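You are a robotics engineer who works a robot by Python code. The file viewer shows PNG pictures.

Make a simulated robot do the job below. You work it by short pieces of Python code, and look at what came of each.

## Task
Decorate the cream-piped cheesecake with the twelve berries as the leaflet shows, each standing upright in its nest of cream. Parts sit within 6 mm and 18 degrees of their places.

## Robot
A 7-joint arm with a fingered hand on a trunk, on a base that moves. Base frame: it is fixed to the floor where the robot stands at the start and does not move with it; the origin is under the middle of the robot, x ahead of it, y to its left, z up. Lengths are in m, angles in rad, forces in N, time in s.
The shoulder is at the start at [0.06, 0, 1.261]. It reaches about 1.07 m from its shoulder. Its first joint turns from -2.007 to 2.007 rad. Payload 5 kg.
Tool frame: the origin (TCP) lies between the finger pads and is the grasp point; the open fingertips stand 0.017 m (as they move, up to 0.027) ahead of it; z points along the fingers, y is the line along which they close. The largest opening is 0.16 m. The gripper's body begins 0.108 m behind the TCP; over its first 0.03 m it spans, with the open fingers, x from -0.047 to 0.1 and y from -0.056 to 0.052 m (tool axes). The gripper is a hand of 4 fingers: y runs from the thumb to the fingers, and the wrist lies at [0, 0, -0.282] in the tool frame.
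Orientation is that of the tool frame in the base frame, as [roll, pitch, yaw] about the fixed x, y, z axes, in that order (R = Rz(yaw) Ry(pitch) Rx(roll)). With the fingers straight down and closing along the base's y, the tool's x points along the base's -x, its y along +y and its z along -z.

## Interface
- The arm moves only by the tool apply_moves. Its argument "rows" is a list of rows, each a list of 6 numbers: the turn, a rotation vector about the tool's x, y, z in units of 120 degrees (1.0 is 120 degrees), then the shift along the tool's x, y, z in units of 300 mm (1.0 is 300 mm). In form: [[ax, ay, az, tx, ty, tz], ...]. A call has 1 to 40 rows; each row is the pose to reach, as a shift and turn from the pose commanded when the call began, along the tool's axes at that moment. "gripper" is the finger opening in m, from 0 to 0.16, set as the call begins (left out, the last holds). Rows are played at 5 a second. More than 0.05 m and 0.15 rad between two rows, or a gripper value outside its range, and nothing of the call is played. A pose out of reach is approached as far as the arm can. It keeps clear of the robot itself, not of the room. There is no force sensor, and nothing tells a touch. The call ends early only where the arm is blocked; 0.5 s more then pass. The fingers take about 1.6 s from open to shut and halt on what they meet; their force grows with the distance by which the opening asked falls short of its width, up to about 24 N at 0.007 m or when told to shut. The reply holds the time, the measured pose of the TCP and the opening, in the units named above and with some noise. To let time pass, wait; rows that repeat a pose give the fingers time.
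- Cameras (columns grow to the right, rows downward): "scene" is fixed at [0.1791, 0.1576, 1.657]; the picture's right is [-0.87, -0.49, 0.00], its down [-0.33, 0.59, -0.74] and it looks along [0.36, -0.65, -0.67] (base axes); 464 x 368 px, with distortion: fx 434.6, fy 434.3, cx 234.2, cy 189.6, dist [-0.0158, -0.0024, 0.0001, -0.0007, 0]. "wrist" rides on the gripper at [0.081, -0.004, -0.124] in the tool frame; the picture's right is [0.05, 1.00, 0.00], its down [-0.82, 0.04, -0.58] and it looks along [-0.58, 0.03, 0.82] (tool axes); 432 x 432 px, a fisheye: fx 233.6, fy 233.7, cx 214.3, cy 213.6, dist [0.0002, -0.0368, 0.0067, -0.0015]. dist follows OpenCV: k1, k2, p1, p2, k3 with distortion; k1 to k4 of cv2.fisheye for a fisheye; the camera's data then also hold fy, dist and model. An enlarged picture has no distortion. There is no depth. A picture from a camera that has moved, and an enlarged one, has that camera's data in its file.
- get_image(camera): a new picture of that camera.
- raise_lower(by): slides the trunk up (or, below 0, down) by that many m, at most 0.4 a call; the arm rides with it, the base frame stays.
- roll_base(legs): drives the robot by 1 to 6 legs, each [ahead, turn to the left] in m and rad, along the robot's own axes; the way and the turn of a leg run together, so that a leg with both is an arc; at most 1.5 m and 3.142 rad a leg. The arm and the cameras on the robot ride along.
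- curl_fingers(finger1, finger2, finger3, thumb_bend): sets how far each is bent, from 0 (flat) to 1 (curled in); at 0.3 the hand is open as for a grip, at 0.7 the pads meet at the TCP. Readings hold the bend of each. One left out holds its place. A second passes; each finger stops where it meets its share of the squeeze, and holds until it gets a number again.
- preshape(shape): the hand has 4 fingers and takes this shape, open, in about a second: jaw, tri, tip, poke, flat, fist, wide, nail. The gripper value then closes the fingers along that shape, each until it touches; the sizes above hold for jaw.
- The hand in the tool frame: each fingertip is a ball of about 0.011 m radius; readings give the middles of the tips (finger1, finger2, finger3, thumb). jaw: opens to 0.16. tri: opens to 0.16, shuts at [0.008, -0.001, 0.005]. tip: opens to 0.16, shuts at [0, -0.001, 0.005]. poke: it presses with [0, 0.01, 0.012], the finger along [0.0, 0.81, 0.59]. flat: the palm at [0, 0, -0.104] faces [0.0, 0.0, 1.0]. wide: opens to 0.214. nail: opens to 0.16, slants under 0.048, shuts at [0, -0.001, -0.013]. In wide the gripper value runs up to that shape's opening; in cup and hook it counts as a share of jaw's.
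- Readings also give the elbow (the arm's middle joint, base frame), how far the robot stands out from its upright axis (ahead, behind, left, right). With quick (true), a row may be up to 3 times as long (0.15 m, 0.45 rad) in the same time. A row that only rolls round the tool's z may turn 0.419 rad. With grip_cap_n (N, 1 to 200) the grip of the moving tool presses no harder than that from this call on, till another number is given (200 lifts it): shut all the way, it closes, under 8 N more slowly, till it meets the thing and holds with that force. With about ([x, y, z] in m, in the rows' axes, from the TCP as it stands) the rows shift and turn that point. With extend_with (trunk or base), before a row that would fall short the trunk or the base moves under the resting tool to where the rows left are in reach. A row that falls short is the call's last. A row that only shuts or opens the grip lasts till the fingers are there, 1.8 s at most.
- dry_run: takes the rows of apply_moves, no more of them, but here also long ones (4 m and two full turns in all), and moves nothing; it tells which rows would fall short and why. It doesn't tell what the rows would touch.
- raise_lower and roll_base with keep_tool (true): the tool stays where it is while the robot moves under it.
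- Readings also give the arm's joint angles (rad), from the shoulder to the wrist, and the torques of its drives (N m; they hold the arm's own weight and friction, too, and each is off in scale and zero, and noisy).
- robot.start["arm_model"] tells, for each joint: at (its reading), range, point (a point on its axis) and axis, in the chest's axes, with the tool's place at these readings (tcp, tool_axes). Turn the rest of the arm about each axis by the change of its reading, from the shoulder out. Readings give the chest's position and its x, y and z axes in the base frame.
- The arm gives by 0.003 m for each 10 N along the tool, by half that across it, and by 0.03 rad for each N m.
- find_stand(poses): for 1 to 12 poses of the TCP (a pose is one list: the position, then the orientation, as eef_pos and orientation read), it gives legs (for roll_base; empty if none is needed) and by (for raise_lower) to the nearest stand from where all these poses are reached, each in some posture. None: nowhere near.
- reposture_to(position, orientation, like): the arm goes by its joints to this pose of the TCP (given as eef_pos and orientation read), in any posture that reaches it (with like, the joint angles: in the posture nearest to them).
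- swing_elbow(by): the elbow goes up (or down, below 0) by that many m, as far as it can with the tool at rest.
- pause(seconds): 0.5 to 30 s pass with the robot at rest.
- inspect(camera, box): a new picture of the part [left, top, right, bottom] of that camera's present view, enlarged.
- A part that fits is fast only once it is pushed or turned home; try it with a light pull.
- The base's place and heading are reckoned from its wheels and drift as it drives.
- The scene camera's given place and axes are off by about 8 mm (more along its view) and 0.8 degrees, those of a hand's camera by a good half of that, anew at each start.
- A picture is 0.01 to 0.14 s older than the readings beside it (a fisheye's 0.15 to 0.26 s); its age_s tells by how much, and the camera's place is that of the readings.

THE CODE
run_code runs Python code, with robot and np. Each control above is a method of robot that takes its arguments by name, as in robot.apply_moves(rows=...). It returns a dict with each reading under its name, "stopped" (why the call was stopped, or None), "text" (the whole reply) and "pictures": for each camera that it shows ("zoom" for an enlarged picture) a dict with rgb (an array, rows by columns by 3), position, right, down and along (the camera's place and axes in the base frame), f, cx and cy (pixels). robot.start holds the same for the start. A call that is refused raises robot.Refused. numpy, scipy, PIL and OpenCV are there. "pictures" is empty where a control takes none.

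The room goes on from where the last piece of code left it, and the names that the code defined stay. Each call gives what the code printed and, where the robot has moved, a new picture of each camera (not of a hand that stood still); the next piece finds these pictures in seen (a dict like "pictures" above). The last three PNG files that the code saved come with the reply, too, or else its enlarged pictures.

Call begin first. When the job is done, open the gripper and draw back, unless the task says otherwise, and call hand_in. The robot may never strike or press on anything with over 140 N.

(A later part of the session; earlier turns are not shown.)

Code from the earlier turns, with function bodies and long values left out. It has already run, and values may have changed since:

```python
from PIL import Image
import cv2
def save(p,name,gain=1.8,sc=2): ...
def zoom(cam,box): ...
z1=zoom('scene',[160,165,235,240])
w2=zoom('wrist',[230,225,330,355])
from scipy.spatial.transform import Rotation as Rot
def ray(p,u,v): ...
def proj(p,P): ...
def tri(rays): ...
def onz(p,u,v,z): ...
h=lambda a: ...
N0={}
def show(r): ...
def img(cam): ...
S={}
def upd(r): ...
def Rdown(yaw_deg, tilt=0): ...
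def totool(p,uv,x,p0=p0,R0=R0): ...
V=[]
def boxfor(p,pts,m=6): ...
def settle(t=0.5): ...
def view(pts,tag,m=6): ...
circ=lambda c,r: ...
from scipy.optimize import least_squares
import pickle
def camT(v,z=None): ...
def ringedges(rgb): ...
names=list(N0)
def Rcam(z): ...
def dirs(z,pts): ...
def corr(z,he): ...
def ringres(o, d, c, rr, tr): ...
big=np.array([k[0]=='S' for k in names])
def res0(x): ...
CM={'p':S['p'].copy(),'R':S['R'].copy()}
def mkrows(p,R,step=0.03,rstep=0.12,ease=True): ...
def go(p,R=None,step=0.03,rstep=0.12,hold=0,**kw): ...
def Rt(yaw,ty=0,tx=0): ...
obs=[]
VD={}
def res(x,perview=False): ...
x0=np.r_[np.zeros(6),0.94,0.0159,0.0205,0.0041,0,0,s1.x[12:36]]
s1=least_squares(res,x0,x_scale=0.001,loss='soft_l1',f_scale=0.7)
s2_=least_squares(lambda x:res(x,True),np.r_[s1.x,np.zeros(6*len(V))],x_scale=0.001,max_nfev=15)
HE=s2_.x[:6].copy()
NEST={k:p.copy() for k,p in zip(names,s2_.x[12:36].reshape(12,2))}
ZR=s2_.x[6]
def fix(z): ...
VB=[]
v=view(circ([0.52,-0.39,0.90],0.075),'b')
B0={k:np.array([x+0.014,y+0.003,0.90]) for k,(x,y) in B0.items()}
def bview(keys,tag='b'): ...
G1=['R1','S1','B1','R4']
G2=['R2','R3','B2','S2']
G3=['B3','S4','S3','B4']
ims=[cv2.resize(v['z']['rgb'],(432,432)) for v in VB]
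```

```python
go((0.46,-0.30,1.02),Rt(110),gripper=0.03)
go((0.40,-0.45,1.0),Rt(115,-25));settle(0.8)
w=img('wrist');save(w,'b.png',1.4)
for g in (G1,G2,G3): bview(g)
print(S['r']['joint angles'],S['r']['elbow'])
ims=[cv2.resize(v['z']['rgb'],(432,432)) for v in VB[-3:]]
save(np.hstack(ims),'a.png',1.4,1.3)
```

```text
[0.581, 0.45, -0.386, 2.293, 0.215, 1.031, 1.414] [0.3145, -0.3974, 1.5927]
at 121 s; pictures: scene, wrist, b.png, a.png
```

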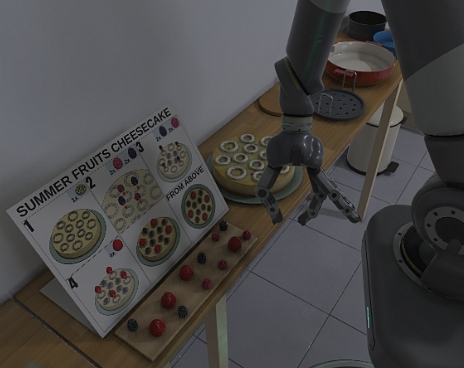

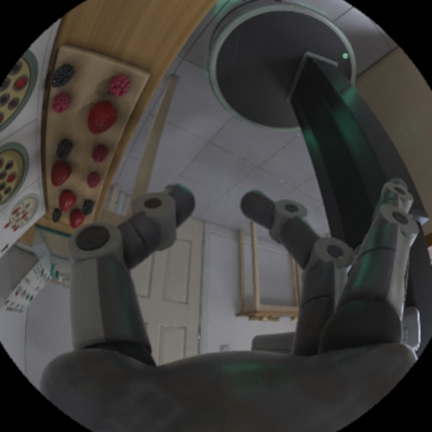

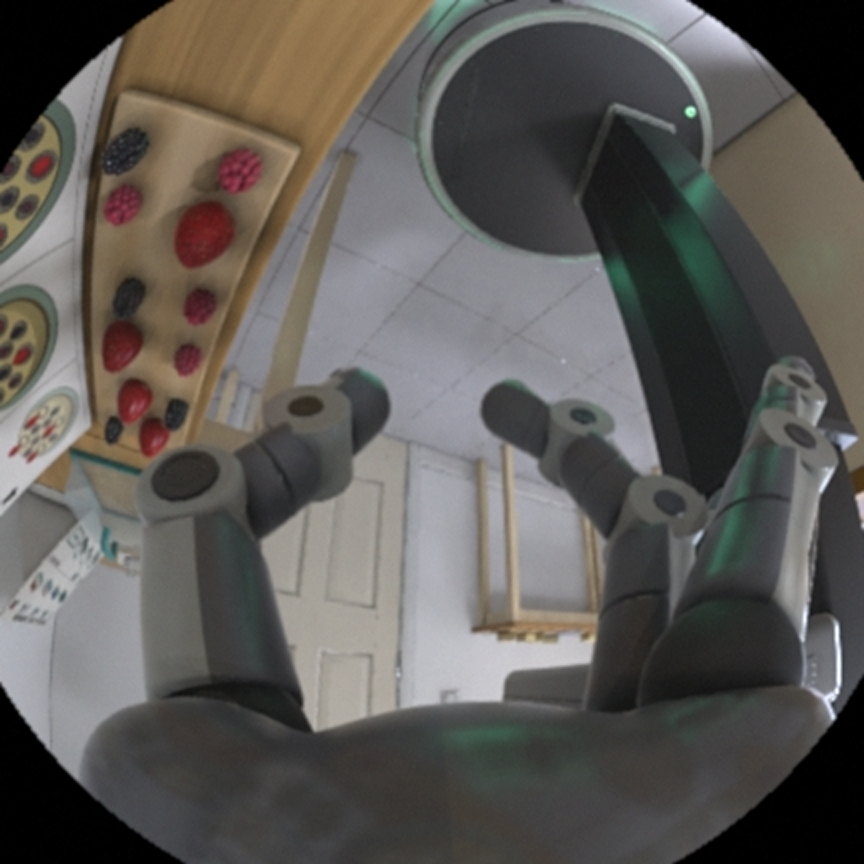

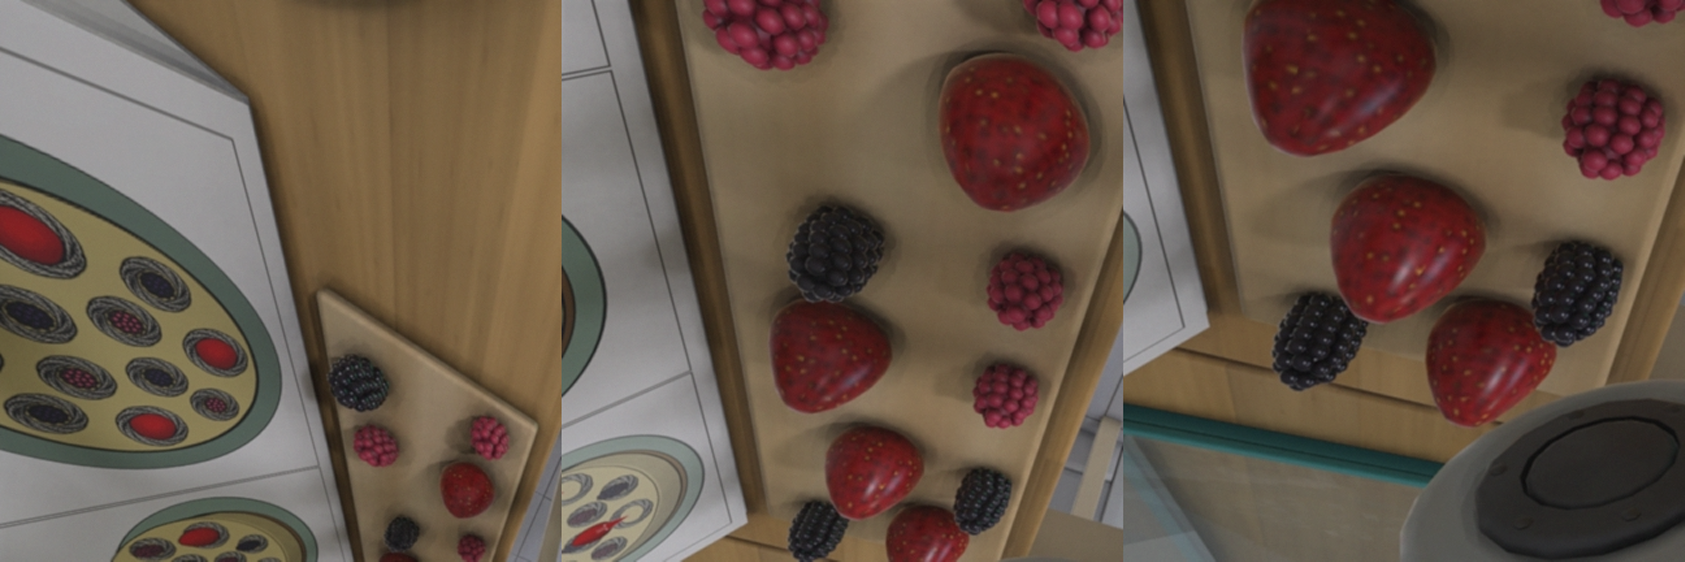

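```python
def bmask(rgb,kind):
    im=cv2.GaussianBlur(rgb,(0,0),0.7).astype(float);r,g,b=im[...,0],im[...,1],im[...,2]
    if kind=='B': m=(b/(r+1)>0.76)&(im.max(2)<75)
    else: m=(g/(r+1)<0.52)
    m=cv2.morphologyEx(m.astype(np.uint8),cv2.MORPH_CLOSE,np.ones((3,3),np.uint8))
    return cv2.morphologyEx(m,cv2.MORPH_OPEN,np.ones((5,5),np.uint8))
def blob(z,P,kind):
    m=bmask(z['rgb'],kind);u=proj(z,P)[0]
    cs,_=cv2.findContours(m,cv2.RETR_EXTERNAL,cv2.CHAIN_APPROX_NONE)
    if not cs:return None
    c=max(cs,key=lambda c:cv2.pointPolygonTest(c,(float(u[0]),float(u[1])),True))
    if cv2.pointPolygonTest(c,(float(u[0]),float(u[1])),True)<0:return None
    if c.min()<=0 or c[:,0,0].max()>=m.shape[1]-1 or c[:,0,1].max()>=m.shape[0]-1:return None
    hull=cv2.convexHull(c)
    if cv2.contourArea(c)/cv2.contourArea(hull)<0.92:return None
    return hull[:,0].astype(float)
def planes(z,hull,n=24):
    # tangent planes (outward normals) of the silhouette cone
    Rc=np.stack([z['right'],z['down'],z['along']],1);d=dirs(z,hull)@Rc.T
    a=d.mean(0);a/=np.linalg.norm(a);e1=np.cross(a,[0.3,0.9,0.1]);e1/=np.linalg.norm(e1);e2=np.cross(a,e1)
    q=d/(d@a)[:,None];out=[]
    for t in np.linspace(0,2*np.pi,n,endpoint=False):
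        u=np.cos(t)*e1+np.sin(t)*e2;s=(q@u).max()+0.3/z['f'];nn=u-s*a;out.append(nn/np.linalg.norm(nn))
    return np.array(out)
BO=[]
for vi,v in enumerate(VB):
    z=fix(v['z'])
    for k in B0:
        hl=blob(z,B0[k],k[0])
        if hl is not None: BO.append((k,vi,z['position'],planes(z,hl),ray(z,*hl.mean(0))))
for k in B0:
    rr=[o[4] for o in BO if o[0]==k]
    print(k,[o[1] for o in BO if o[0]==k],*( (lambda t:(t[0],np.round(t[1],4)))(tri(rr)) if len(rr)>1 else ()))
# board corners
print(tri([ray(fix(VB[0]['z']),110,72),ray(fix(VB[1]['z']),88,85),ray(fix(VB[3]['z']),118,79),ray(fix(VB[8]['z']),322/1.3,292/1.3)]))
print(tri([ray(fix(VB[0]['z']),346,115),ray(fix(VB[1]['z']),404,130),ray(fix(VB[3]['z']),383,179),ray(fix(VB[8]['z']),532/1.3,426/1.3)]))
```

```text
R1 [0, 1, 8] [ 0.4977 -0.4404  0.8962] [0.0015 0.0005 0.0012]
S1 [0, 1, 3, 8, 9] [ 0.5067 -0.4057  0.9052] [0.0014 0.0011 0.0006 0.0018 0.0026]
R2 [0, 1, 2, 4, 5, 9] [ 0.5032 -0.3412  0.8979] [0.0011 0.0012 0.0011 0.0018 0.0006 0.0001]
R3 [2, 4, 9, 10] [ 0.5069 -0.2817  0.8962] [0.0013 0.0007 0.0008 0.0013]
B3 [9, 10] [ 0.4607 -0.5633  1.0815] [0. 0.]
S4 [6, 7, 10] [ 0.5358 -0.1541  0.9067] [0.     0.0012 0.0012]
B1 [0, 1, 3, 8] [ 0.5593 -0.4382  0.8984] [0.0006 0.0007 0.0004 0.001 ]
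R4 [0, 1, 3, 8] [ 0.5577 -0.4029  0.8967] [0.0005 0.0014 0.001  0.0003]
B2 [0, 1, 5, 8, 9] [ 0.5511 -0.3357  0.9016] [0.0011 0.0022 0.0008 0.0016 0.0014]
S2 [2, 4, 5, 9] [ 0.5564 -0.2886  0.9068] [0.0017 0.0019 0.0009 0.0008]
S3 [7, 9, 10] [ 0.5515 -0.2116  0.9038] [0.0008 0.0011 0.0008]
B4 [7, 10] [ 0.5839 -0.129   0.8988] [0.0004 0.0004]
(array([ 0.5719, -0.4637,  0.8839]), [np.float64(0.0008120055430329345), np.float64(0.0006395070850822494), np.float64(0.000779315760203753), np.float64(0.000383747282346054)])
(array([ 0.4767, -0.4538,  0.8847]), [np.float64(0.0005083945651657409), np.float64(0.0004923997061844602), np.float64(0.00041456971570663886), np.float64(0.0004941434750374243)])
at 121 s; pictures: none, as the robot has not moved
```

```python
for k in B0:
    rr=[o[4] for o in BO if o[0]==k]
    if k!='B3': B0[k]=tri(rr)[0]
B0['B3']=onz(fix(VB[7]['z']),1637-1296,681-432,0.899);print(B0['B3'])
BO=[]
for vi,v in enumerate(VB):
    z=fix(v['z'])
    for k in B0:
        hl=blob(z,B0[k],k[0])
        if hl is not None: BO.append((k,vi,z['position'],planes(z,hl),ray(z,*hl.mean(0))))
ZB=0.8845
def prof(s):
    R,H,hw,p,q,hb=s
    t=np.linspace(0,1,25);t2=np.sin(t*np.pi/2)
    hs=np.r_[hw*t,hw+(H-hw)*t2]
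    rs=np.r_[R*np.sqrt(np.clip(1-((hw-hw*t)/hb)**2,0,1)),R*np.clip(1-t2**p,0,1)**(1/q)]
    return hs,rs
def supp(o,Ns,c,hs,rs):
    return (np.hypot(Ns[:,0],Ns[:,1])[:,None]*rs[None]+Ns[:,2:3]*hs[None]).max(1)+Ns@(c-o)
SH={};BP={}
for kind,s0 in [('R',[0.01,0.023,0.011,2.2,2.2,0.013]),('B',[0.01,0.029,0.014,2.2,2.2,0.016]),('S',[0.016,0.038,0.012,1.8,1.8,0.015])]:
    ks=[k for k in B0 if k[0]==kind]
    def f(x):
        hs,rs=prof(x[:6]);out=[]
        for k,vi,o,Ns,_ in BO:
            if k in ks:
                j=ks.index(k);out.append(supp(o,Ns,np.r_[x[6+2*j:8+2*j],ZB],hs,rs)*1000)
        return np.r_[np.concatenate(out),(x[3:5]-s0[3:5])*3,(x[5]-s0[5])*300]
    s=least_squares(f,np.r_[s0,np.array([B0[k][:2] for k in ks]).ravel()],x_scale=np.r_[.001,.001,.001,.1,.1,.001,[.001]*8],loss='soft_l1',f_scale=0.5)
    SH[kind]=s.x[:6];print(kind,s.x[:6],np.std(s.fun),np.median(abs(s.fun)))
    hs,rs=prof(s.x[:6]);print(' r(h):',{hh:round(float(np.interp(hh/1000,hs,rs))*1000,1) for hh in range(0,40,2) if hh/1000<s.x[1]})
    for j,k in enumerate(ks):BP[k]=s.x[6+2*j:8+2*j].copy();print(k,BP[k],[o[1] for o in BO if o[0]==k])
ims=[]
for v in VB[:12]:
    z=fix(v['z']);im=np.clip(z['rgb']*1.5,0,255).astype(np.uint8).copy()
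    for k in BP:
        hs,rs=prof(SH[k[0]]);P=np.vstack([circ(np.r_[BP[k],ZB+a],b) for a,b in zip(hs,rs)])
        if ((P-z['position'])@z['along']).min()>0.02: cv2.polylines(im,[cv2.convexHull(np.round(proj(z,P)*8).astype(np.int32))],True,(0,255,0),1,cv2.LINE_AA,3)
    ims.append(cv2.resize(im,(432,432)))
ims+=[ims[0]*0]*(12-len(ims))
save(np.vstack([np.hstack(ims[:4]),np.hstack(ims[4:8]),np.hstack(ims[8:])]),'a.png',1,1)
```

```text
[ 0.5128 -0.2022  0.899 ]
R [0.0097 0.025  0.0109 2.1573 2.0911 0.0103] 0.5206993334555655 0.34596121106882616
 r(h): {0: 0.0, 2: 4.8, 4: 7.2, 6: 8.5, 8: 9.3, 10: 9.7, 12: 9.7, 14: 9.5, 16: 9.2, 18: 8.6, 20: 7.7, 22: 6.3, 24: 3.8}
R1 [ 0.4974 -0.441 ] [0, 1, 8]
R2 [ 0.503  -0.3412] [0, 1, 2, 4, 5, 9]
R3 [ 0.5069 -0.2828] [2, 4, 9, 10]
R4 [ 0.5579 -0.4034] [0, 1, 3, 8]
B [0.0098 0.0307 0.0126 2.4    2.3664 0.0125] 0.6881959561491657 0.431617596183962
 r(h): {0: 0.0, 2: 5.2, 4: 7.1, 6: 8.3, 8: 9.1, 10: 9.6, 12: 9.8, 14: 9.8, 16: 9.7, 18: 9.6, 20: 9.3, 22: 8.9, 24: 8.3, 26: 7.4, 28: 6.0, 30: 3.5}
B3 [ 0.5127 -0.2028] [9, 10]
B1 [ 0.5582 -0.4392] [0, 1, 3, 8]
B2 [ 0.5517 -0.3338] [0, 1, 5, 8, 9]
B4 [ 0.582  -0.1313] [7, 10]
code22:16: RuntimeWarning: divide by zero encountered in power
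  rs=np.r_[R*np.sqrt(np.clip(1-((hw-hw*t)/hb)**2,0,1)),R*np.clip(1-t2**p,0,1)**(1/q)]
S [0.0151 0.0387 0.0122 1.5346 1.8418 0.0128] 0.5569522670019239 0.3396347561897845
 r(h): {0: 4.2, 2: 9.0, 4: 11.5, 6: 13.2, 8: 14.3, 10: 14.9, 12: 15.1, 14: 15.0, 16: 14.7, 18: 14.3, 20: 13.8, 22: 13.2, 24: 12.6, 26: 11.8, 28: 10.9, 30: 9.9, 32: 8.7, 34: 7.2, 36: 5.4, 38: 2.6}
S1 [ 0.5067 -0.4015] [0, 1, 3, 8, 9]
S4 [ 0.5361 -0.1498] [6, 7, 10]
S2 [ 0.5584 -0.284 ] [2, 4, 5, 9]
S3 [ 0.5521 -0.2101] [7, 9, 10]
at 121 s; pictures: a.png
```

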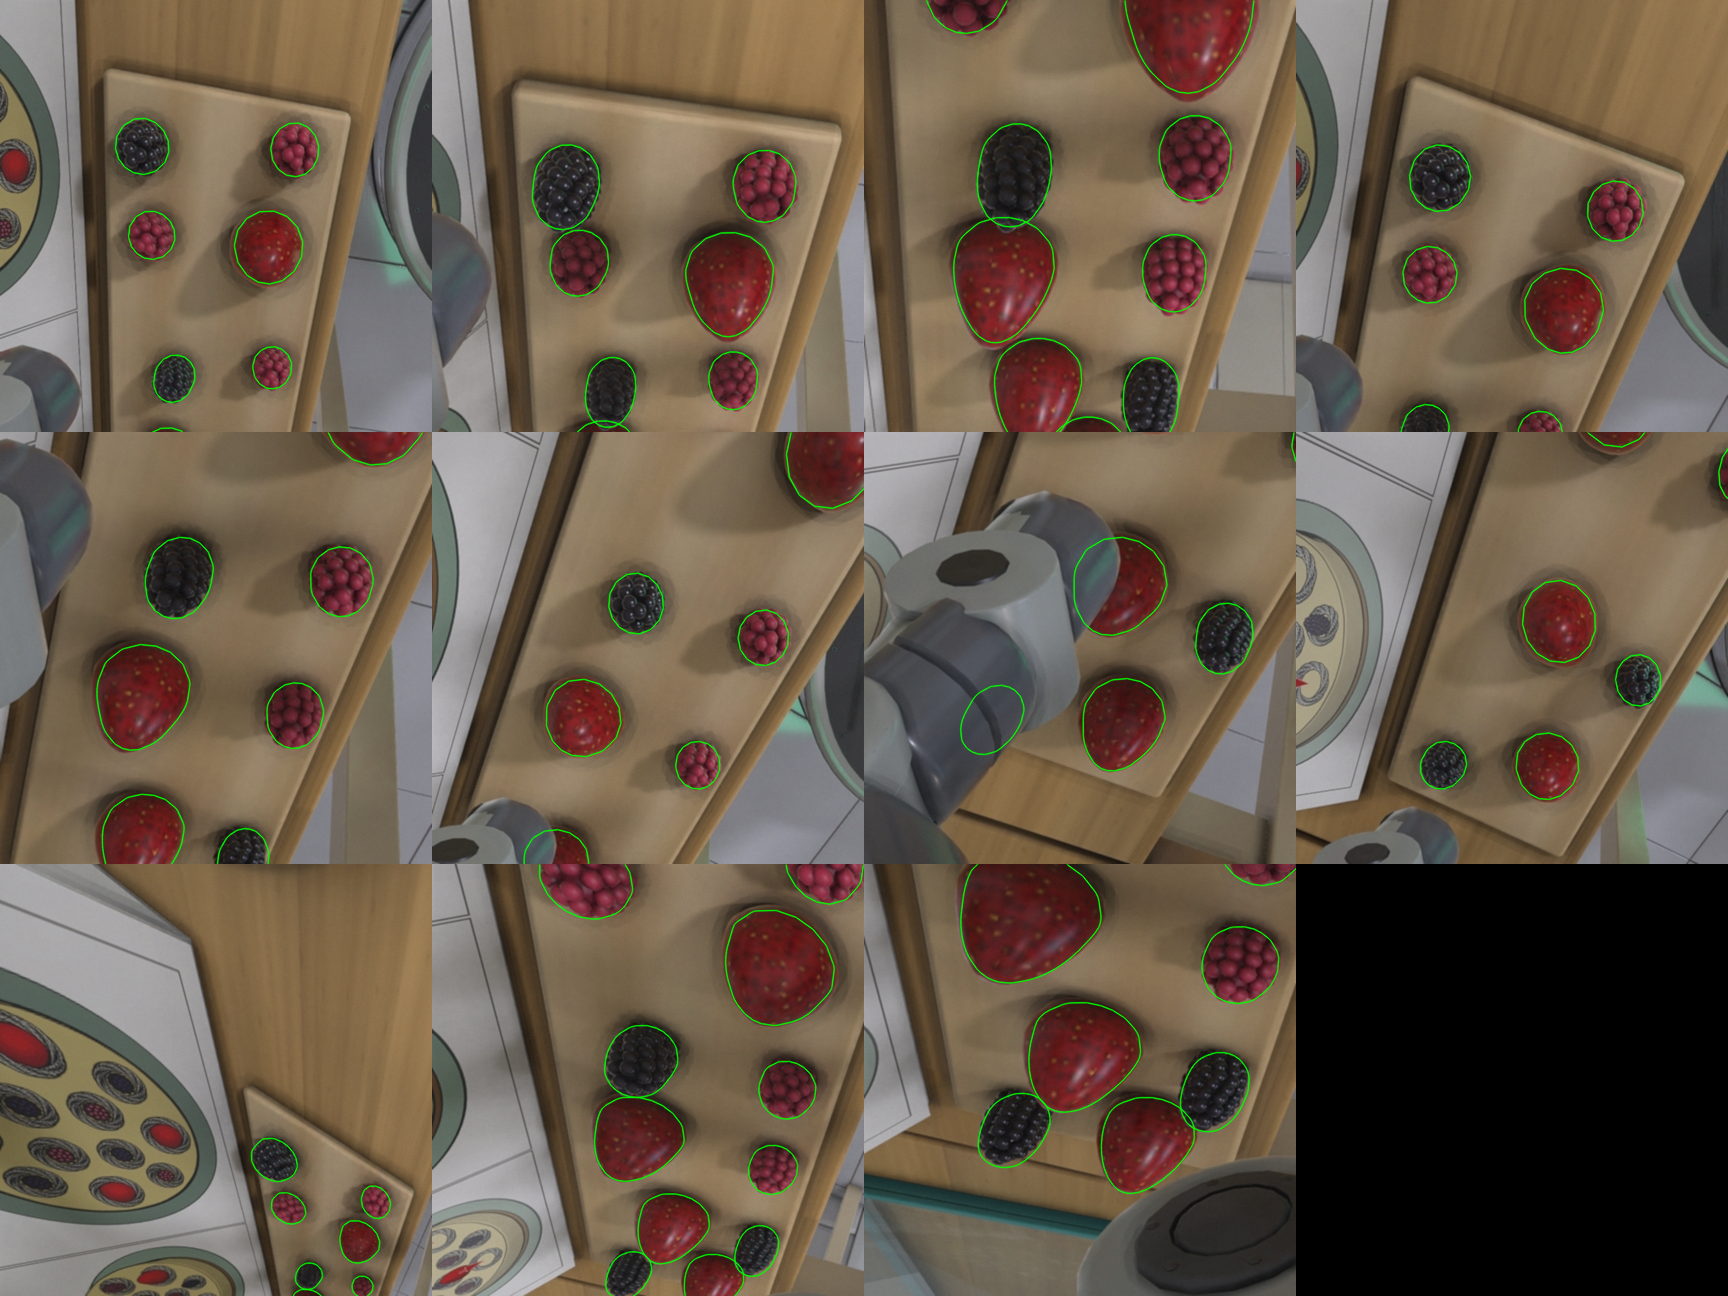

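```python
L=[tri([ray(w2,*h(a)),ray(z1,*h(b))])[0] for a,b in [((160,241),(746,441)),((158,520),(515,8)),((427,543),(137,310))]]
L=np.array(L);n=np.cross(L[1]-L[0],L[2]-L[0]);n/=np.linalg.norm(n);print(L,n,np.degrees(np.arccos(abs(n[2]))))
# current frame: frame corner and divider end
c1=tri([ray(fix(VB[8]['z']),232/1.3,139/1.3),ray(fix(VB[0]['w']),137,63)]);print(c1)
c2=tri([ray(fix(VB[8]['z']),317/1.3,466/1.3),ray(fix(VB[0]['z']),77,312),ray(fix(VB[9]['z']),(608-562)/1.3,68/1.3)]);print(c2)
c3=tri([ray(fix(VB[7]['z']),1362-1296,800-432),ray(fix(VB[10]['z']),(1209-1123)/1.3,318/1.3)]);print(c3)
ZB=0.8855;ZC=0.9312
pickle.dump(dict(HE=HE,NEST=NEST,BP=BP,SH=SH),open('cal.pkl','wb'))
```

```text
[[ 0.57   -0.503   0.8956]
 [ 0.6348 -0.5069  1.0073]
 [ 0.6492 -0.3751  1.0084]] [-0.8603  0.09    0.5017] 59.88603468491851
(array([ 0.588 , -0.4955,  0.8836]), [np.float64(0.00011213545642571455), np.float64(0.00011213545642583481)])
(array([ 0.6001, -0.3611,  0.8871]), [np.float64(0.0005736436791573057), np.float64(0.0005879618146953652), np.float64(0.00014365005315967487)])
(array([ 0.6233, -0.0837,  0.8784]), [np.float64(0.00170623750638969), np.float64(0.0017062375063899005)])
at 121 s; pictures: none, as the robot has not moved
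```

```python
TX=-3
PC=np.array([0,-0.001,0.005])
def Rg(yaw): return Rt(yaw,0,TX)
def chain(pts,n=5):
    out=[]
    for a,b in zip(pts[:-1],pts[1:]):
        for t in np.linspace(0,1,n): out.append((1-t)*np.array(a)+t*np.array(b))
    return out
def handsph(g):
    e=g-0.02
    s=chain([(0,g/2+.010,.006,.011),(0,g/2+.026,-.018,.013),(0,.052+.4*e,-.053,.014),(0,.045,-.11,.016)])
    s+=chain([(0,-g/2-.012,.004,.012),(0,-g/2-.021,-.02,.014),(0,-.057-.4*e,-.05,.016),(0,-.042,-.11,.018)])
    for x in(-.03,.03): s+=chain([(x,.1245,-.015,.0115),(x,.105,-.04,.013),(x,.045,-.115,.016)])
    for x in(-.03,0.03):
        for y in(-.037,.037): s.append(np.array([x,y,-.128,.022]))
    s+=[np.array([.085,y,-.135,.025]) for y in(-.015,.01)]
    return np.array(s)
Ln=np.array([-0.8603,0.09,0.5017]);Lp=np.array([0.595,-0.361,0.887]);Lu=np.array([0.104,0.9946,0]);Lv=np.cross(Lu,Ln);Lv*=np.sign(Lv[2])
BR={'R':(0.010,0.024),'B':(0.010,0.030),'S':(0.016,0.039)}
def clear(pc,yaw,g,others):
    R=Rg(yaw);s=handsph(g);P=pc+(s[:,:3]-PC)@R.T;r=s[:,3]
    q=P-Lp;u=np.clip(q@Lu,-0.15,0.29);v=np.clip(q@Lv,-0.02,0.32)
    d={'leaf':(np.linalg.norm(q-u[:,None]*Lu-v[:,None]*Lv,axis=1)-r).min()}
    for k,(xy,z0,kind) in others.items():
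        hs,rs=prof(SH[kind]);rho=np.linalg.norm(P[:,:2]-xy,axis=1)
        d[k]=(np.hypot(np.clip(rho[:,None]-rs[None]-0.0005,0,None),P[:,2:3]-z0-hs[None]).min(1)-r).min()
    if pc[1]>-0.5:
        rho=np.linalg.norm(P[:,:2]-[0.5955,-0.669],axis=1);d['cake']=(np.hypot(np.clip(rho-0.115,0,None),np.clip(P[:,2]-0.94,0,None))-r).min()
    k=min(d,key=d.get);return d[k],k
HG={'R':0.016,'B':0.019,'S':0.020};GO={'R':0.034,'B':0.034,'S':0.046};GR={'R':0.028,'B':0.028,'S':0.040}
plan=[('R1','i_bl'),('R2','i_fr'),('B3','i_fl'),('B2','i_br'),('R3','o_br'),('B1','o_bl'),('R4','o_fl'),('B4','o_fr'),('S1','S_back'),('S4','S_left'),('S2','S_right'),('S3','S_front')]
board={k:(BP[k],ZB,k[0]) for k in BP};cake={}
def table(plan,board,cake):
    board=dict(board);cake=dict(cake)
    for b,nn in plan:
        xy=board.pop(b)[0];kd=b[0]
        print(b,' '.join('%d:%d%s'%(y,1000*c,k[:2]) for y in range(20,171,10) for c,k in [clear(np.r_[xy,ZB+HG[kd]],y,GO[kd],board)]))
        print('   ',nn,' '.join('%d:%d'%(y,1000*c) for y in range(30,241,15) for c,k in [clear(np.r_[NEST[nn],ZC+HG[kd]+0.003],y,GR[kd],cake)]))
        cake[nn]=(NEST[nn],ZC,kd)
table(plan,board,cake)
```

```text
R1 20:-3S1 30:1S1 40:6S1 50:11S1 60:14B1 70:10B1 80:6B1 90:5B1 100:5B1 110:7S1 120:2S1 130:-2S1 140:-7S1 150:-11S1 160:-13S1 170:-13S1
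    i_bl 30:27 45:57 60:86 75:86 90:75 105:68 120:65 135:68 150:59 165:53 180:54 195:56 210:38 225:30 240:33
R2 20:3S1 30:8S1 40:12S1 50:14B2 60:9B2 70:4B2 80:0B2 90:-3B2 100:-4B2 110:-3B2 120:0B2 130:5B2 140:10B2 150:11S1 160:6S1 170:2S1
    i_fr 30:51 45:51 60:45 75:38 90:31 105:25 120:21 135:21 150:24 165:30 180:36 195:43 210:50 225:52 240:46
B3 20:8S3 30:3S3 40:-1S3 50:-5S3 60:-10S3 70:-12S3 80:-13S3 90:-12S3 100:-9S3 110:-5S3 120:0S3 130:4S3 140:2S4 150:0S4 160:0S4 170:2S4
    i_fl 30:12 45:13 60:8 75:4 90:4 105:7 120:12 135:15 150:9 165:5 180:5 195:8 210:13 225:15 240:9
B2 20:1S3 30:6S2 40:11S2 50:12le 60:7le 70:4le 80:2le 90:2le 100:4le 110:8le 120:12S2 130:8S2 140:3S2 150:-1S2 160:-4S2 170:-6S2
    i_br 30:13 45:15 60:9 75:5 90:5 105:8 120:13 135:13 150:8 165:4 180:4 195:7 210:12 225:14 240:8
R3 20:21S2 30:16S2 40:11S2 50:6S2 60:1S2 70:-2S2 80:-6S2 90:-7S2 100:-5S2 110:-1S2 120:3S2 130:7S2 140:12S2 150:17S1 160:0S1 170:-2S1
    o_br 30:-2 45:-2 60:1 75:8 90:15 105:22 120:28 135:28 150:22 165:15 180:9 195:2 210:-2 225:-2 240:1
B1 20:-6R4 30:-2R4 40:2R4 50:-2le 60:-7le 70:-10le 80:-12le 90:-12le 100:-10le 110:-6le 120:-1le 130:4le 140:1R4 150:-3R4 160:-11ca 170:-11ca
    o_bl 30:-1 45:21 60:24 75:18 90:11 105:6 120:2 135:1 150:5 165:10 180:16 195:17 210:14 225:-5 240:-8
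R4 20:0S2 30:8le 40:5le 50:0le 60:-5le 70:-8le 80:-10le 90:-10le 100:-8le 110:-4le 120:0le 130:6le 140:8le 150:5le 160:4le 170:5le
    o_fl 30:-2 45:-2 60:1 75:7 90:14 105:21 120:27 135:29 150:23 165:16 180:9 195:2 210:-2 225:-2 240:1
B4 20:17le 30:14le 40:10le 50:4le 60:0le 70:-3le 80:-4le 90:-4le 100:-5S4 110:-7S4 120:-6S4 130:-3S4 140:1S4 150:6S4 160:9le 170:10le
    o_fr 30:29 45:29 60:23 75:16 90:10 105:5 120:1 135:1 150:4 165:9 180:15 195:21 210:28 225:30 240:20
S1 20:46S2 30:51le 40:48le 50:41le 60:36le 70:33le 80:31le 90:31le 100:33le 110:37le 120:43le 130:48le 140:52S2 150:48S2 160:47ca 170:35ca
    S_back 30:10 45:10 60:8 75:10 90:9 105:5 120:6 135:12 150:10 165:11 180:9 195:6 210:9 225:9 240:7
S4 20:0S3 30:2S3 40:6S3 50:12S3 60:18S3 70:24S3 80:29le 90:29le 100:31le 110:34le 120:36S3 130:30S3 140:25S3 150:19S3 160:13S3 170:2S2
    S_left 30:8 45:10 60:7 75:8 90:12 105:10 120:12 135:7 150:1 165:8 180:11 195:4 210:3 225:5 240:7
S2 20:11S3 30:16S3 40:14le 50:7le 60:2le 70:0le 80:-2le 90:-2le 100:0le 110:3le 120:9le 130:14le 140:18le 150:17le 160:16S3 170:11S3
    S_right 30:9 45:11 60:7 75:8 90:11 105:9 120:11 135:7 150:4 165:7 180:11 195:7 210:8 225:11 240:7
S3 20:34le 30:30le 40:26le 50:19le 60:14le 70:11le 80:9le 90:10le 100:12le 110:15le 120:21le 130:26le 140:30le 150:29le 160:28le 170:29le
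    S_front 30:9 45:9 60:7 75:9 90:9 105:5 120:6 135:11 150:9 165:10 180:9 195:6 210:6 225:9 240:8
at 121 s; pictures: none, as the robot has not moved
```

```python
Ts=[camT(v) for v in V]
CP=np.mean([t[1] for t in Ts],0);CR=Rot.from_matrix([v['R'].T@Rcam(v['z']) for v in V]).mean().as_matrix();print(CP,Rot.from_matrix(CR).as_rotvec())
def toolfrom(z):
    R=Rcam(z)@CR.T;return np.array(z['position'])-R@CP,R
def sync(t=0.6):
    settle(t);w=img('wrist');p,R=toolfrom(w)
    d=(p-CM['p'])*1000;dr=Rot.from_matrix(CM['R'].T@R).as_rotvec()*1000
    CM['p'],CM['R']=p,R;return w,d.round(1),dr.round(1)
def gopc(pc,yaw,**kw):
    R=Rg(yaw);return go(np.array(pc)-R@PC,R,**kw)
def pcnow(z=None):
    p,R=toolfrom(z) if z is not None else (CM['p'],CM['R']);return p+R@PC
def overlay(z,berries=(),rings=(),tips=True,gain=1.5,sc=2):
    zf=fix(z) if z.get('cam','wrist')=='wrist' else z
    im=cv2.resize(np.clip(z['rgb']*gain,0,255).astype(np.uint8),None,fx=sc,fy=sc,interpolation=cv2.INTER_CUBIC)
    def pl(P,col,hull=True):
        u=np.round(((proj(zf,P)+.5)*sc-.5)*8).astype(np.int32)
        cv2.polylines(im,[cv2.convexHull(u) if hull else u],True,col,1,cv2.LINE_AA,3)
    cc=lambda c,r:np.c_[c[0]+r*np.cos(np.linspace(0,6.283,32)),c[1]+r*np.sin(np.linspace(0,6.283,32)),np.full(32,c[2])]
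    for base,kd in berries:
        hs,rs=prof(SH[kd]);pl(np.vstack([cc(base+[0,0,a-0.001],b) for a,b in zip(hs,rs)]),(0,255,0))
    for k in rings: pl(cc(np.r_[NEST[k],ZR],0.0207 if k[0]=='S' else 0.016),(0,128,255))
    if tips:
        p,R=toolfrom(z);U=np.random.RandomState(0).randn(1500,3);U/=np.linalg.norm(U,axis=1)[:,None]
        for t in (S['r']['fingertips'][1],S['r']['fingertips'][3]): pl(p+R@np.array(t)+0.011*U,(255,255,0))
    return im
def sv(im,name): Image.fromarray(im).save(name)
BOX=[165,135,275,245]
go((0.46,-0.38,1.0),Rg(145),gripper=GO['R'],grip_cap_n=2)
print(sync()[1:])
b='R2';yaw=145
gopc(np.r_[BP[b],ZB+HG['R']+0.035],yaw)
print(sync()[1:]);show(S['r']);print(S['r']['joint angles'])
z=zoom('wrist',BOX);sv(overlay(z,[(np.r_[BP[k],ZB],k[0]) for k in BP]),'a.png')
```

```text
[ 0.082  -0.0041 -0.1237] [-0.4913 -0.4662  1.4672]
(array([-0.6,  0.9, -0.2]), array([-2.4,  0.3, -2.1]))
(array([ 1.4, -0.6, -1.9]), array([-2. ,  1.8, -2.4]))
{'t': 125.5, 'eef_pos': [0.5039, -0.3418, 0.9394], 'orientation': [3.086, -0.002, -0.611], 'finger_gap': 0.034, 'bend': [0.02, 0.62, 0.02, 0.61], 'fingertips': [[0.0302, 0.1227, -0.0141], [0.0002, 0.0277, 0.0055], [-0.0302, 0.124, -0.0132], [0.0004, -0.03, 0.0039]], 'stopped': None}
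[0.065, 0.529, -0.284, 2.295, 0.154, 0.44, 1.857]
at 125 s; pictures: scene, wrist, a.png
```

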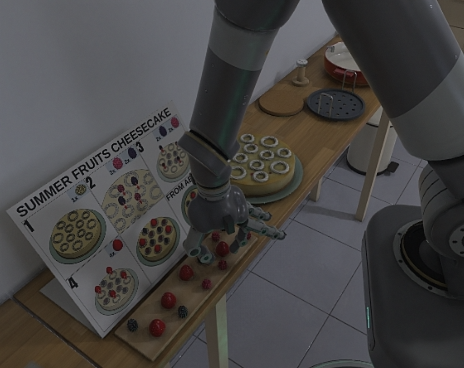

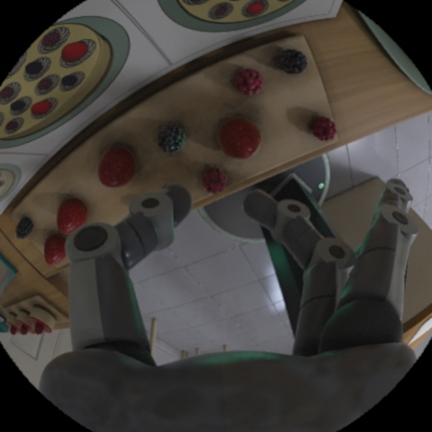

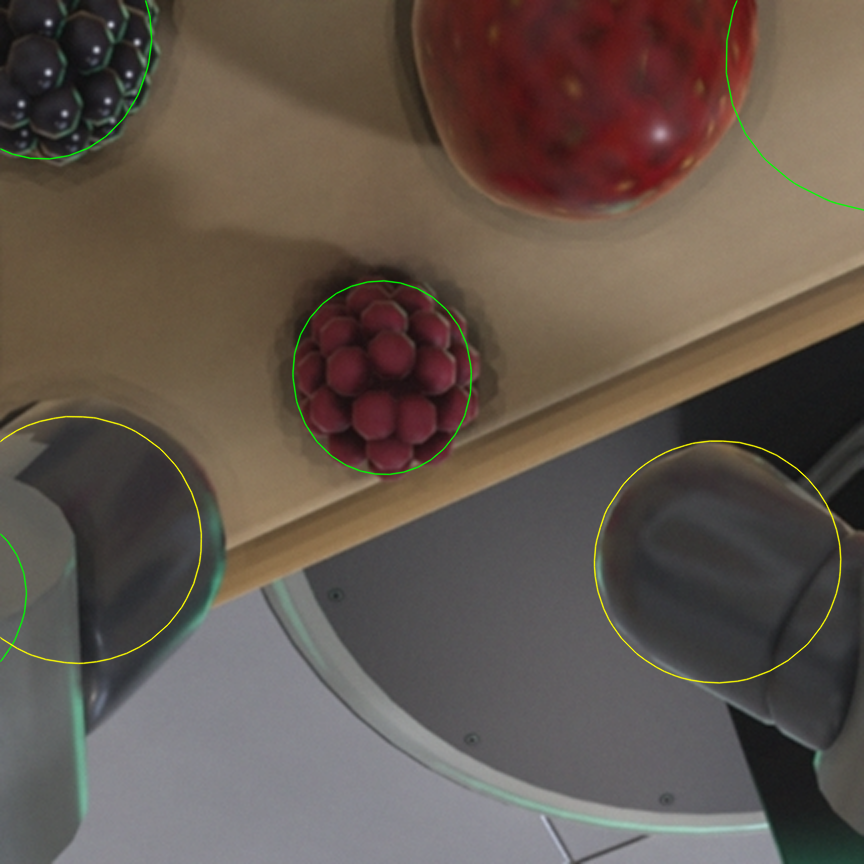

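```python
zprev=z
gopc(np.r_[BP['R2'],1.0],145);
go((0.50,-0.40,1.0),Rg(110),gripper=0.08);print(sync()[1:])
z=zoom('wrist',boxfor(img('wrist'),circ([0.53,-0.385,0.90],0.085),2));sv(overlay(z,[(np.r_[BP[k],ZB],k[0]) for k in BP],tips=False),'a.png')
zA=z
go((0.47,-0.50,1.02),Rg(110));print(sync()[1:])
z=zoom('wrist',boxfor(img('wrist'),circ([0.53,-0.385,0.90],0.085),2));sv(overlay(z,[(np.r_[BP[k],ZB],k[0]) for k in BP],tips=False),'b.png')
zB=z
save(zoom('scene',[110,210,270,368]),'c.png')
```

```text
(array([-0.9,  0.1,  1.9]), array([-0.9, -2.2,  0.8]))
(array([1. , 0.2, 0. ]), array([3.7, 2. , 6.1]))
at 132 s; pictures: scene, wrist, a.png, b.png, c.png
```

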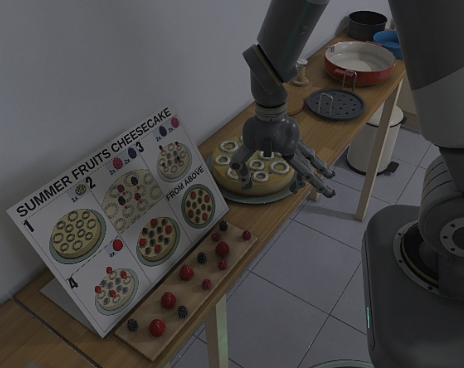

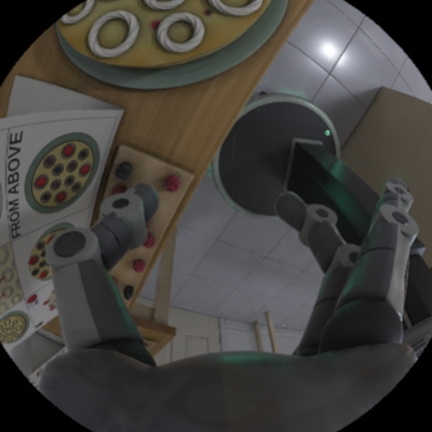

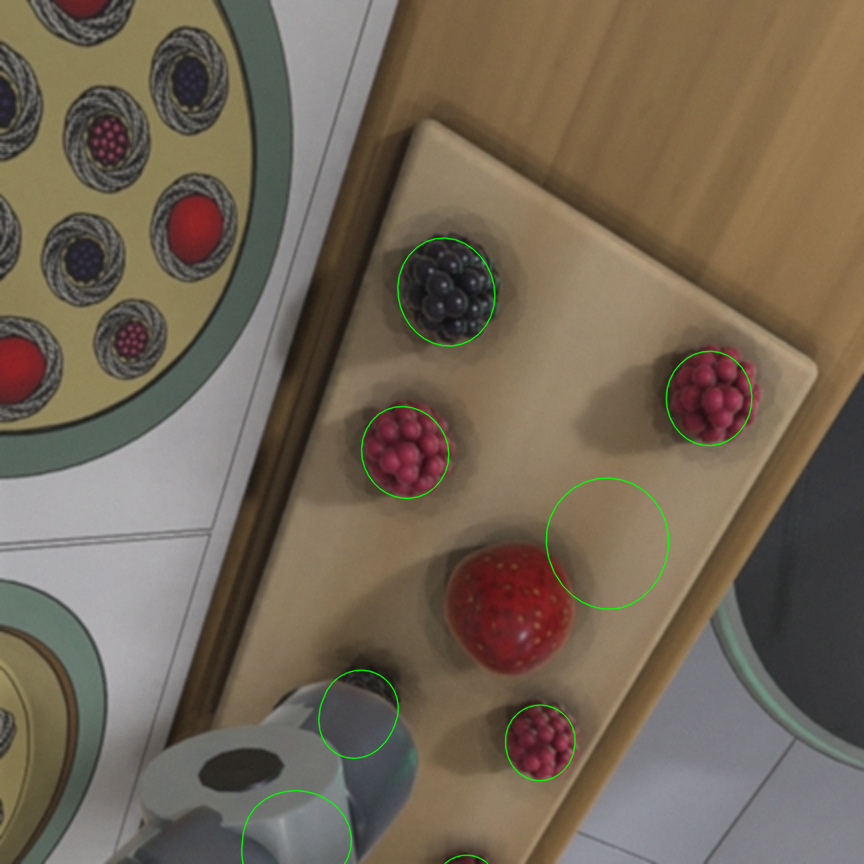

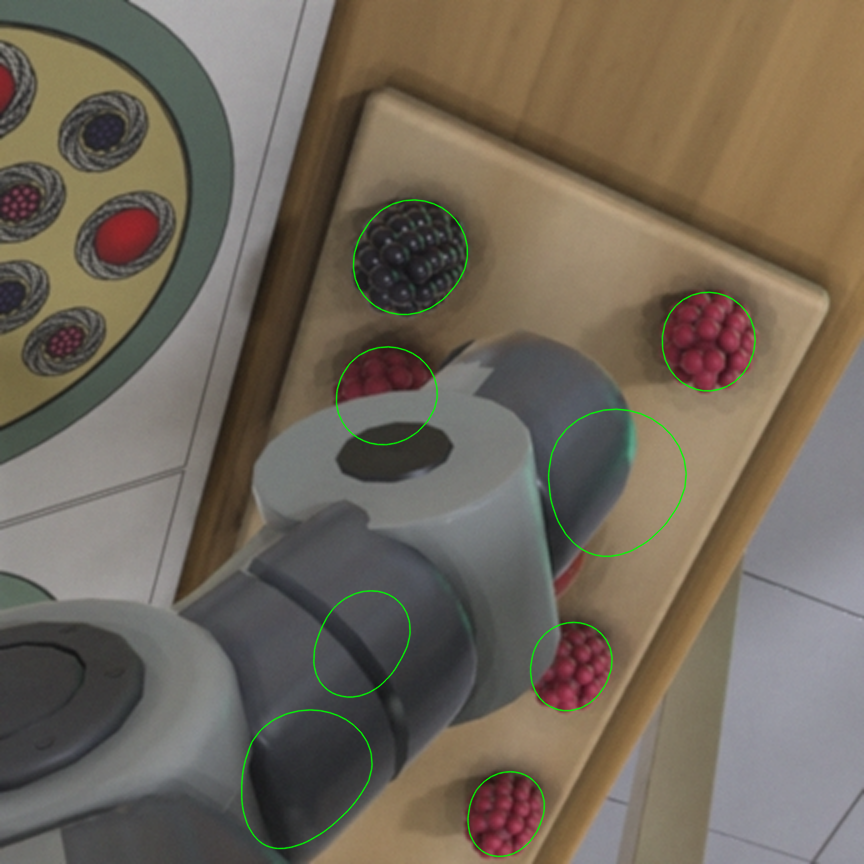

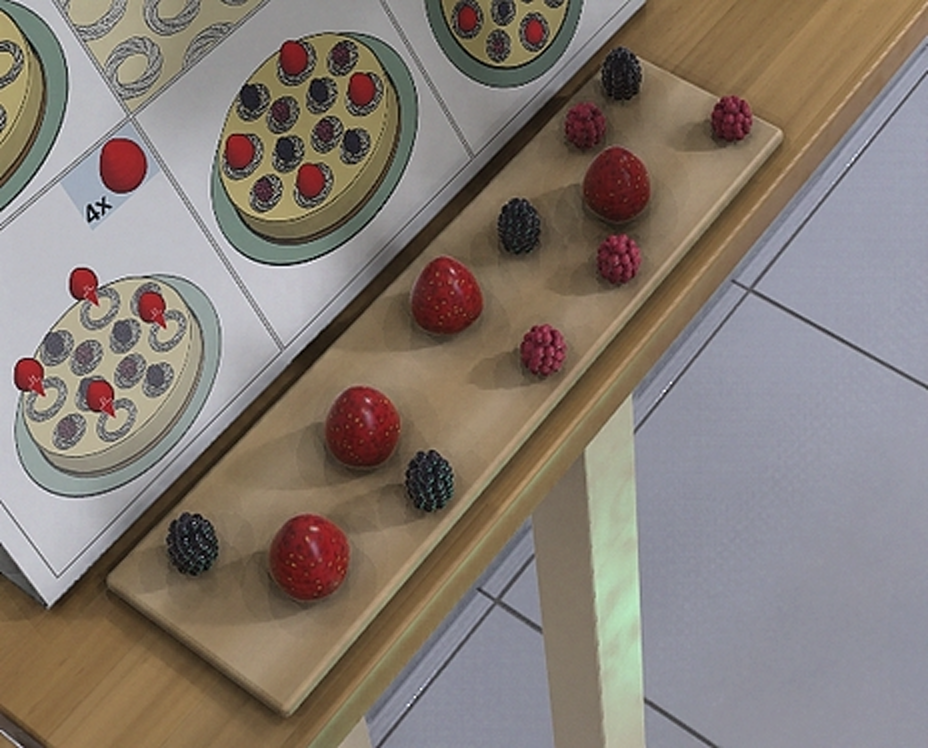

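```python
def locate(zs,kind,xy0,z0=None,freez=False):
    z0=ZB if z0 is None else z0
    hs,rs=prof(SH[kind]);O=[]
    for z in zs:
        zf=fix(z);hl=blob(zf,np.r_[xy0,z0+SH[kind][1]*0.45],kind)
        if hl is not None:O.append((zf['position'],planes(zf,hl)))
    if not O:return None,None
    f=lambda x:np.concatenate([supp(o,Ns,np.r_[x[:2],(x[3] if freez else z0)-0.001],hs,rs)+x[2] for o,Ns in O])*1000
    s=least_squares(f,np.r_[xy0,0,z0] if freez else np.r_[xy0,0],x_scale=0.001,loss='soft_l1',f_scale=0.4)
    return s.x,np.std(s.fun)
x,e=locate([zA],'S',onz(fix(zA),255,305,0.902)[:2]);print(x,e);BP['S1']=x[:2]
for k in ['R1','R2','R4','B1']:print(k,BP[k],locate([zA],k[0],BP[k]),locate([zB],k[0],BP[k]))
print(locate([zprev],'R',BP['R2']))
def handsph(g):
    e=g-0.02
    s=chain([(0,g/2+.0105,.006,.011),(0,g/2+.026,-.018,.013),(0,.052+.4*e,-.053,.014),(0,.045,-.11,.016)])
    s+=chain([(0,-g/2-.013,.004,.013),(0,-g/2-.022,-.02,.0145),(0,-.057-.4*e,-.05,.016),(0,-.042,-.11,.018)])
    for x in(-.03,.03): s+=chain([(x,.1245,-.015,.0115),(x,.105,-.04,.013),(x,.045,-.115,.016)])
    for x in(-.03,0.03):
        for y in(-.037,.037): s.append(np.array([x,y,-.128,.022]))
    s+=[np.array([.085,y,-.135,.025]) for y in(-.015,.01)]
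    return np.array(s)
board={k:(BP[k],ZB,k[0]) for k in BP}
def picktable(keys):
    for b in keys:
        o={k:v for k,v in board.items() if k!=b};kd=b[0]
        print(b,' '.join('%d:%d%s'%(y,1000*c,k[:2]) for y in range(0,191,10) for c,k in [clear(np.r_[board[b][0],ZB+HG[kd]],y,GO[kd],o)]))
picktable([k for k in board if k[0]!='S'])
```

```text
[ 0.5232 -0.3771  0.0001] 0.4188082420662962
R1 [ 0.4974 -0.441 ] (array([ 0.4966, -0.4424, -0.    ]), np.float64(0.1548108449435706)) (array([ 0.4975, -0.441 , -0.    ]), np.float64(0.24926236028943052))
R2 [ 0.503  -0.3412] (array([ 0.5029, -0.3416, -0.0006]), np.float64(0.384467646553294)) (None, None)
R4 [ 0.5579 -0.4034] (array([ 0.5575, -0.4044, -0.0001]), np.float64(0.19920246948103737)) (None, None)
B1 [ 0.5582 -0.4392] (array([ 0.5576, -0.4404,  0.0002]), np.float64(0.26476163341084363)) (array([ 0.5583, -0.439 ,  0.0004]), np.float64(0.31668532533393495))
(None, None)
R1 0:12S1 10:17S1 20:22R2 30:29S1 40:24B1 50:19B1 60:13B1 70:8B1 80:5B1 90:3B1 100:4B1 110:7B1 120:12B1 130:14S1 140:9S1 150:5S1 160:4S1 170:7S1 180:-2ca 190:-6ca
R2 0:-6S1 10:-11S1 20:-14S1 30:-14S1 40:-13S1 50:-11S1 60:-6S1 70:-1S1 80:-1B2 90:-5B2 100:-6B2 110:-4B2 120:0B2 130:4B2 140:9B2 150:9S1 160:5S1 170:0S1 180:-4S1 190:-9S1
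R3 0:-4S4 10:4S4 20:9R2 30:10B2 40:9B2 50:5S2 60:0S2 70:-4S2 80:-7S2 90:-8S2 100:-6S2 110:-3S2 120:1S2 130:6S2 140:11S2 150:12R2 160:8R2 170:5R2 180:5R2 190:6R4
R4 0:-13B1 10:-13B1 20:-10B1 30:-6S1 40:-11S1 50:-12S1 60:-12S1 70:-9S1 80:-10le 90:-10le 100:-8le 110:-4le 120:0le 130:4le 140:2B1 150:-2B1 160:-8B1 170:-11B1 180:-11B1 190:-11B1
B3 0:5S4 10:10S4 20:7S3 30:2S3 40:-2S3 50:-7S3 60:-11S3 70:-13S3 80:-13S3 90:-13S3 100:-11S3 110:-6S3 120:-1S3 130:3S3 140:1S4 150:-1S4 160:-1S4 170:0S4 180:4S4 190:8S4
B1 0:-10R4 10:-10R4 20:-6R4 30:-2R4 40:2le 50:-2le 60:-7le 70:-10le 80:-12le 90:-12le 100:-10le 110:-6le 120:-1le 130:2le 140:0R4 150:-4R4 160:-11ca 170:-12R4 180:-13R4 190:-12R4
B2 0:-6S2 10:-2S2 20:1S3 30:4B3 40:11S2 50:12le 60:7le 70:4le 80:2le 90:0R2 100:0R2 110:0R2 120:2S1 130:-2S1 140:-5S1 150:-5S1 160:-6S2 170:-8S2 180:-7S2 190:-4S2
B4 0:18S4 10:20le 20:16le 30:12le 40:9le 50:4le 60:0le 70:-3le 80:-4le 90:-4le 100:-5S4 110:-8S4 120:-7S4 130:-3S4 140:1S4 150:6S4 160:9le 170:10le 180:5le 190:-10le
at 132 s; pictures: none, as the robot has not moved
```

```python
ZS=1.0
def approach(b,yaw,gap=None,hg=None):
    kd=b[0];gap=gap or GO[kd];hg=hg or HG[kd]
    p=pcnow()
    if p[2]<ZS-0.01: gopc(np.r_[p[:2],ZS],S.get('yaw',yaw))
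    gopc(np.r_[BP[b]-[0.012,0],0.975],yaw,gripper=gap,grip_cap_n=2);S['yaw']=yaw
    gopc(np.r_[BP[b],0.945],yaw)
    w,d,dr=sync();z=zoom('wrist',BOX)
    x,e=locate([z],kd,BP[b]);print('hover',d,dr,'located',x,e,'was',BP[b],'q',S['r']['joint angles'])
    S['zh']=z;S['wh']=w
    return z,x
def allb(): return [(np.r_[v[0],v[1]],v[2]) for v in list(board.values())+list(cake.values())]
def servo(pc,yaw,tol=0.0006,n=3,**kw):
    for i in range(n):
        gopc(pc,yaw,**kw);w,d,dr=sync(0.5)
        if np.linalg.norm(d)<tol*1000:break
    return d,dr
z,x=approach('R1',125);sv(overlay(z,allb()),'a.png')
assert x is not None and np.linalg.norm(x[:2]-BP['R1'])<0.003
BP['R1']=(x[:2]+BP['R1'])/2
gopc(np.r_[BP['R1'],ZB+HG['R']+0.008],125,step=0.012);print(sync()[1:])
print(servo(np.r_[BP['R1'],ZB+HG['R']],125,step=0.005),pcnow())
z=zoom('wrist',BOX);sv(overlay(z,allb()),'b.png');print(locate([z],'R',BP['R1']))
save(zoom('scene',[210,200,285,260]),'c.png')
```

```text
hover [-1.3  1.3  0.1] [-7.3 -3.8 -2.8] located None None was [ 0.4974 -0.441 ] q [0.23, 0.532, -0.389, 2.272, 0.237, 0.508, 1.838]
Traceback (most recent call last):
  File "code28", line 19, in <module>
    assert x is not None and np.linalg.norm(x[:2]-BP['R1'])<0.003
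           ^^^^^^^^^^^^^^^^^^^^^^^^^^^^^^^^^^^^^^^^^^^^^^^^^^^^^^
AssertionError
at 135 s; pictures: scene, wrist, a.png
```

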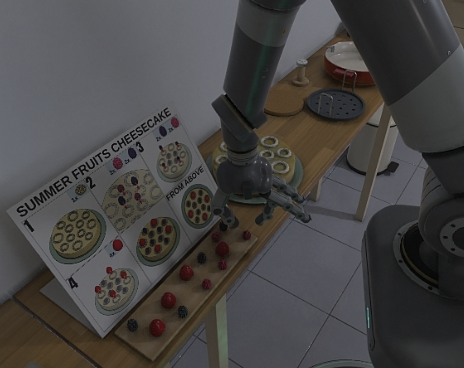

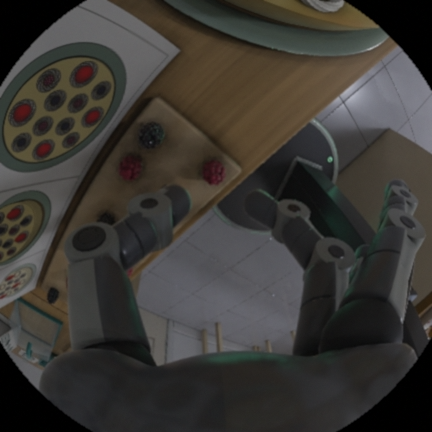

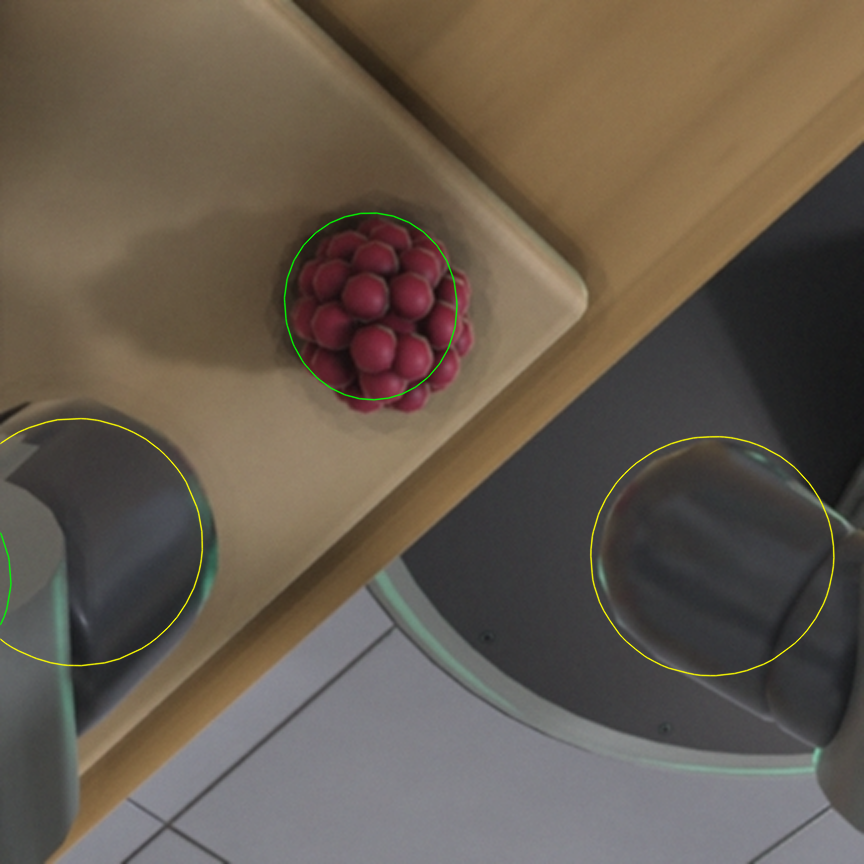

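```python
def bmask(rgb,kind):
    im=cv2.GaussianBlur(rgb,(0,0),1.0).astype(float);r,g,b=im[...,0],im[...,1],im[...,2]
    if kind=='B': m=(b/(r+1)>0.80)&(im.max(2)<80)
    else: m=(g/(r+1)<0.62)
    m=cv2.morphologyEx(m.astype(np.uint8),cv2.MORPH_CLOSE,np.ones((3,3),np.uint8))
    return cv2.morphologyEx(m,cv2.MORPH_OPEN,np.ones((5,5),np.uint8))
def blob(z,P,kind):
    m=bmask(z['rgb'],kind);u=proj(z,P)[0]
    rad=z['f']*SH[kind][1]*0.72/((P-z['position'])@z['along'])
    yy,xx=np.mgrid[:m.shape[0],:m.shape[1]];m=m*((xx-u[0])**2+(yy-u[1])**2<rad**2).astype(np.uint8)
    cs,_=cv2.findContours(m,cv2.RETR_EXTERNAL,cv2.CHAIN_APPROX_NONE)
    if not cs:return None
    c=max(cs,key=cv2.contourArea);hull=cv2.convexHull(c);S['hull']=hull;S['mask']=m
    if cv2.contourArea(c)/max(1,cv2.contourArea(hull))<0.8:return None
    return hull[:,0].astype(float)
x,e=locate([z],'R',BP['R1']);print(x,e,locate([zprev],'R',BP['R2']))
assert np.linalg.norm(x[:2]-BP['R1'])<0.003
BP['R1']=x[:2];board['R1']=(BP['R1'],ZB,'R')
gopc(np.r_[BP['R1'],ZB+HG['R']+0.012],125,step=0.012);print(sync()[1:])
z=zoom('wrist',BOX);x,e=locate([z],'R',BP['R1']);print(x,e,pcnow());sv(overlay(z,allb()),'a.png')
BP['R1']=x[:2];board['R1']=(BP['R1'],ZB,'R')
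gopc(np.r_[BP['R1'],ZB+HG['R']],125,step=0.005);print(sync()[1:])
z=zoom('wrist',BOX);sv(overlay(z,allb()),'b.png');print(locate([z],'R',BP['R1']),pcnow())
save(zoom('scene',[210,200,285,260]),'c.png')
```

```text
[ 0.4956 -0.4407  0.0005] 0.15314691450594686 (array([ 0.5026, -0.3415,  0.0003]), np.float64(0.15997216924401353))
(array([-0.1, -1.8, -0.7]), array([ 3.2,  0.5, -2. ]))
[ 0.4959 -0.4421  0.0005] 0.14723049765395507 [ 0.4955 -0.4425  0.9128]
(array([0.5, 1.7, 3.1]), array([ 8.8, -2.5,  0.9]))
(array([ 0.4956, -0.4402,  0.0005]), np.float64(0.17635632943408305)) [ 0.4964 -0.4403  0.9046]
at 139 s; pictures: scene, wrist, a.png, b.png, c.png
```

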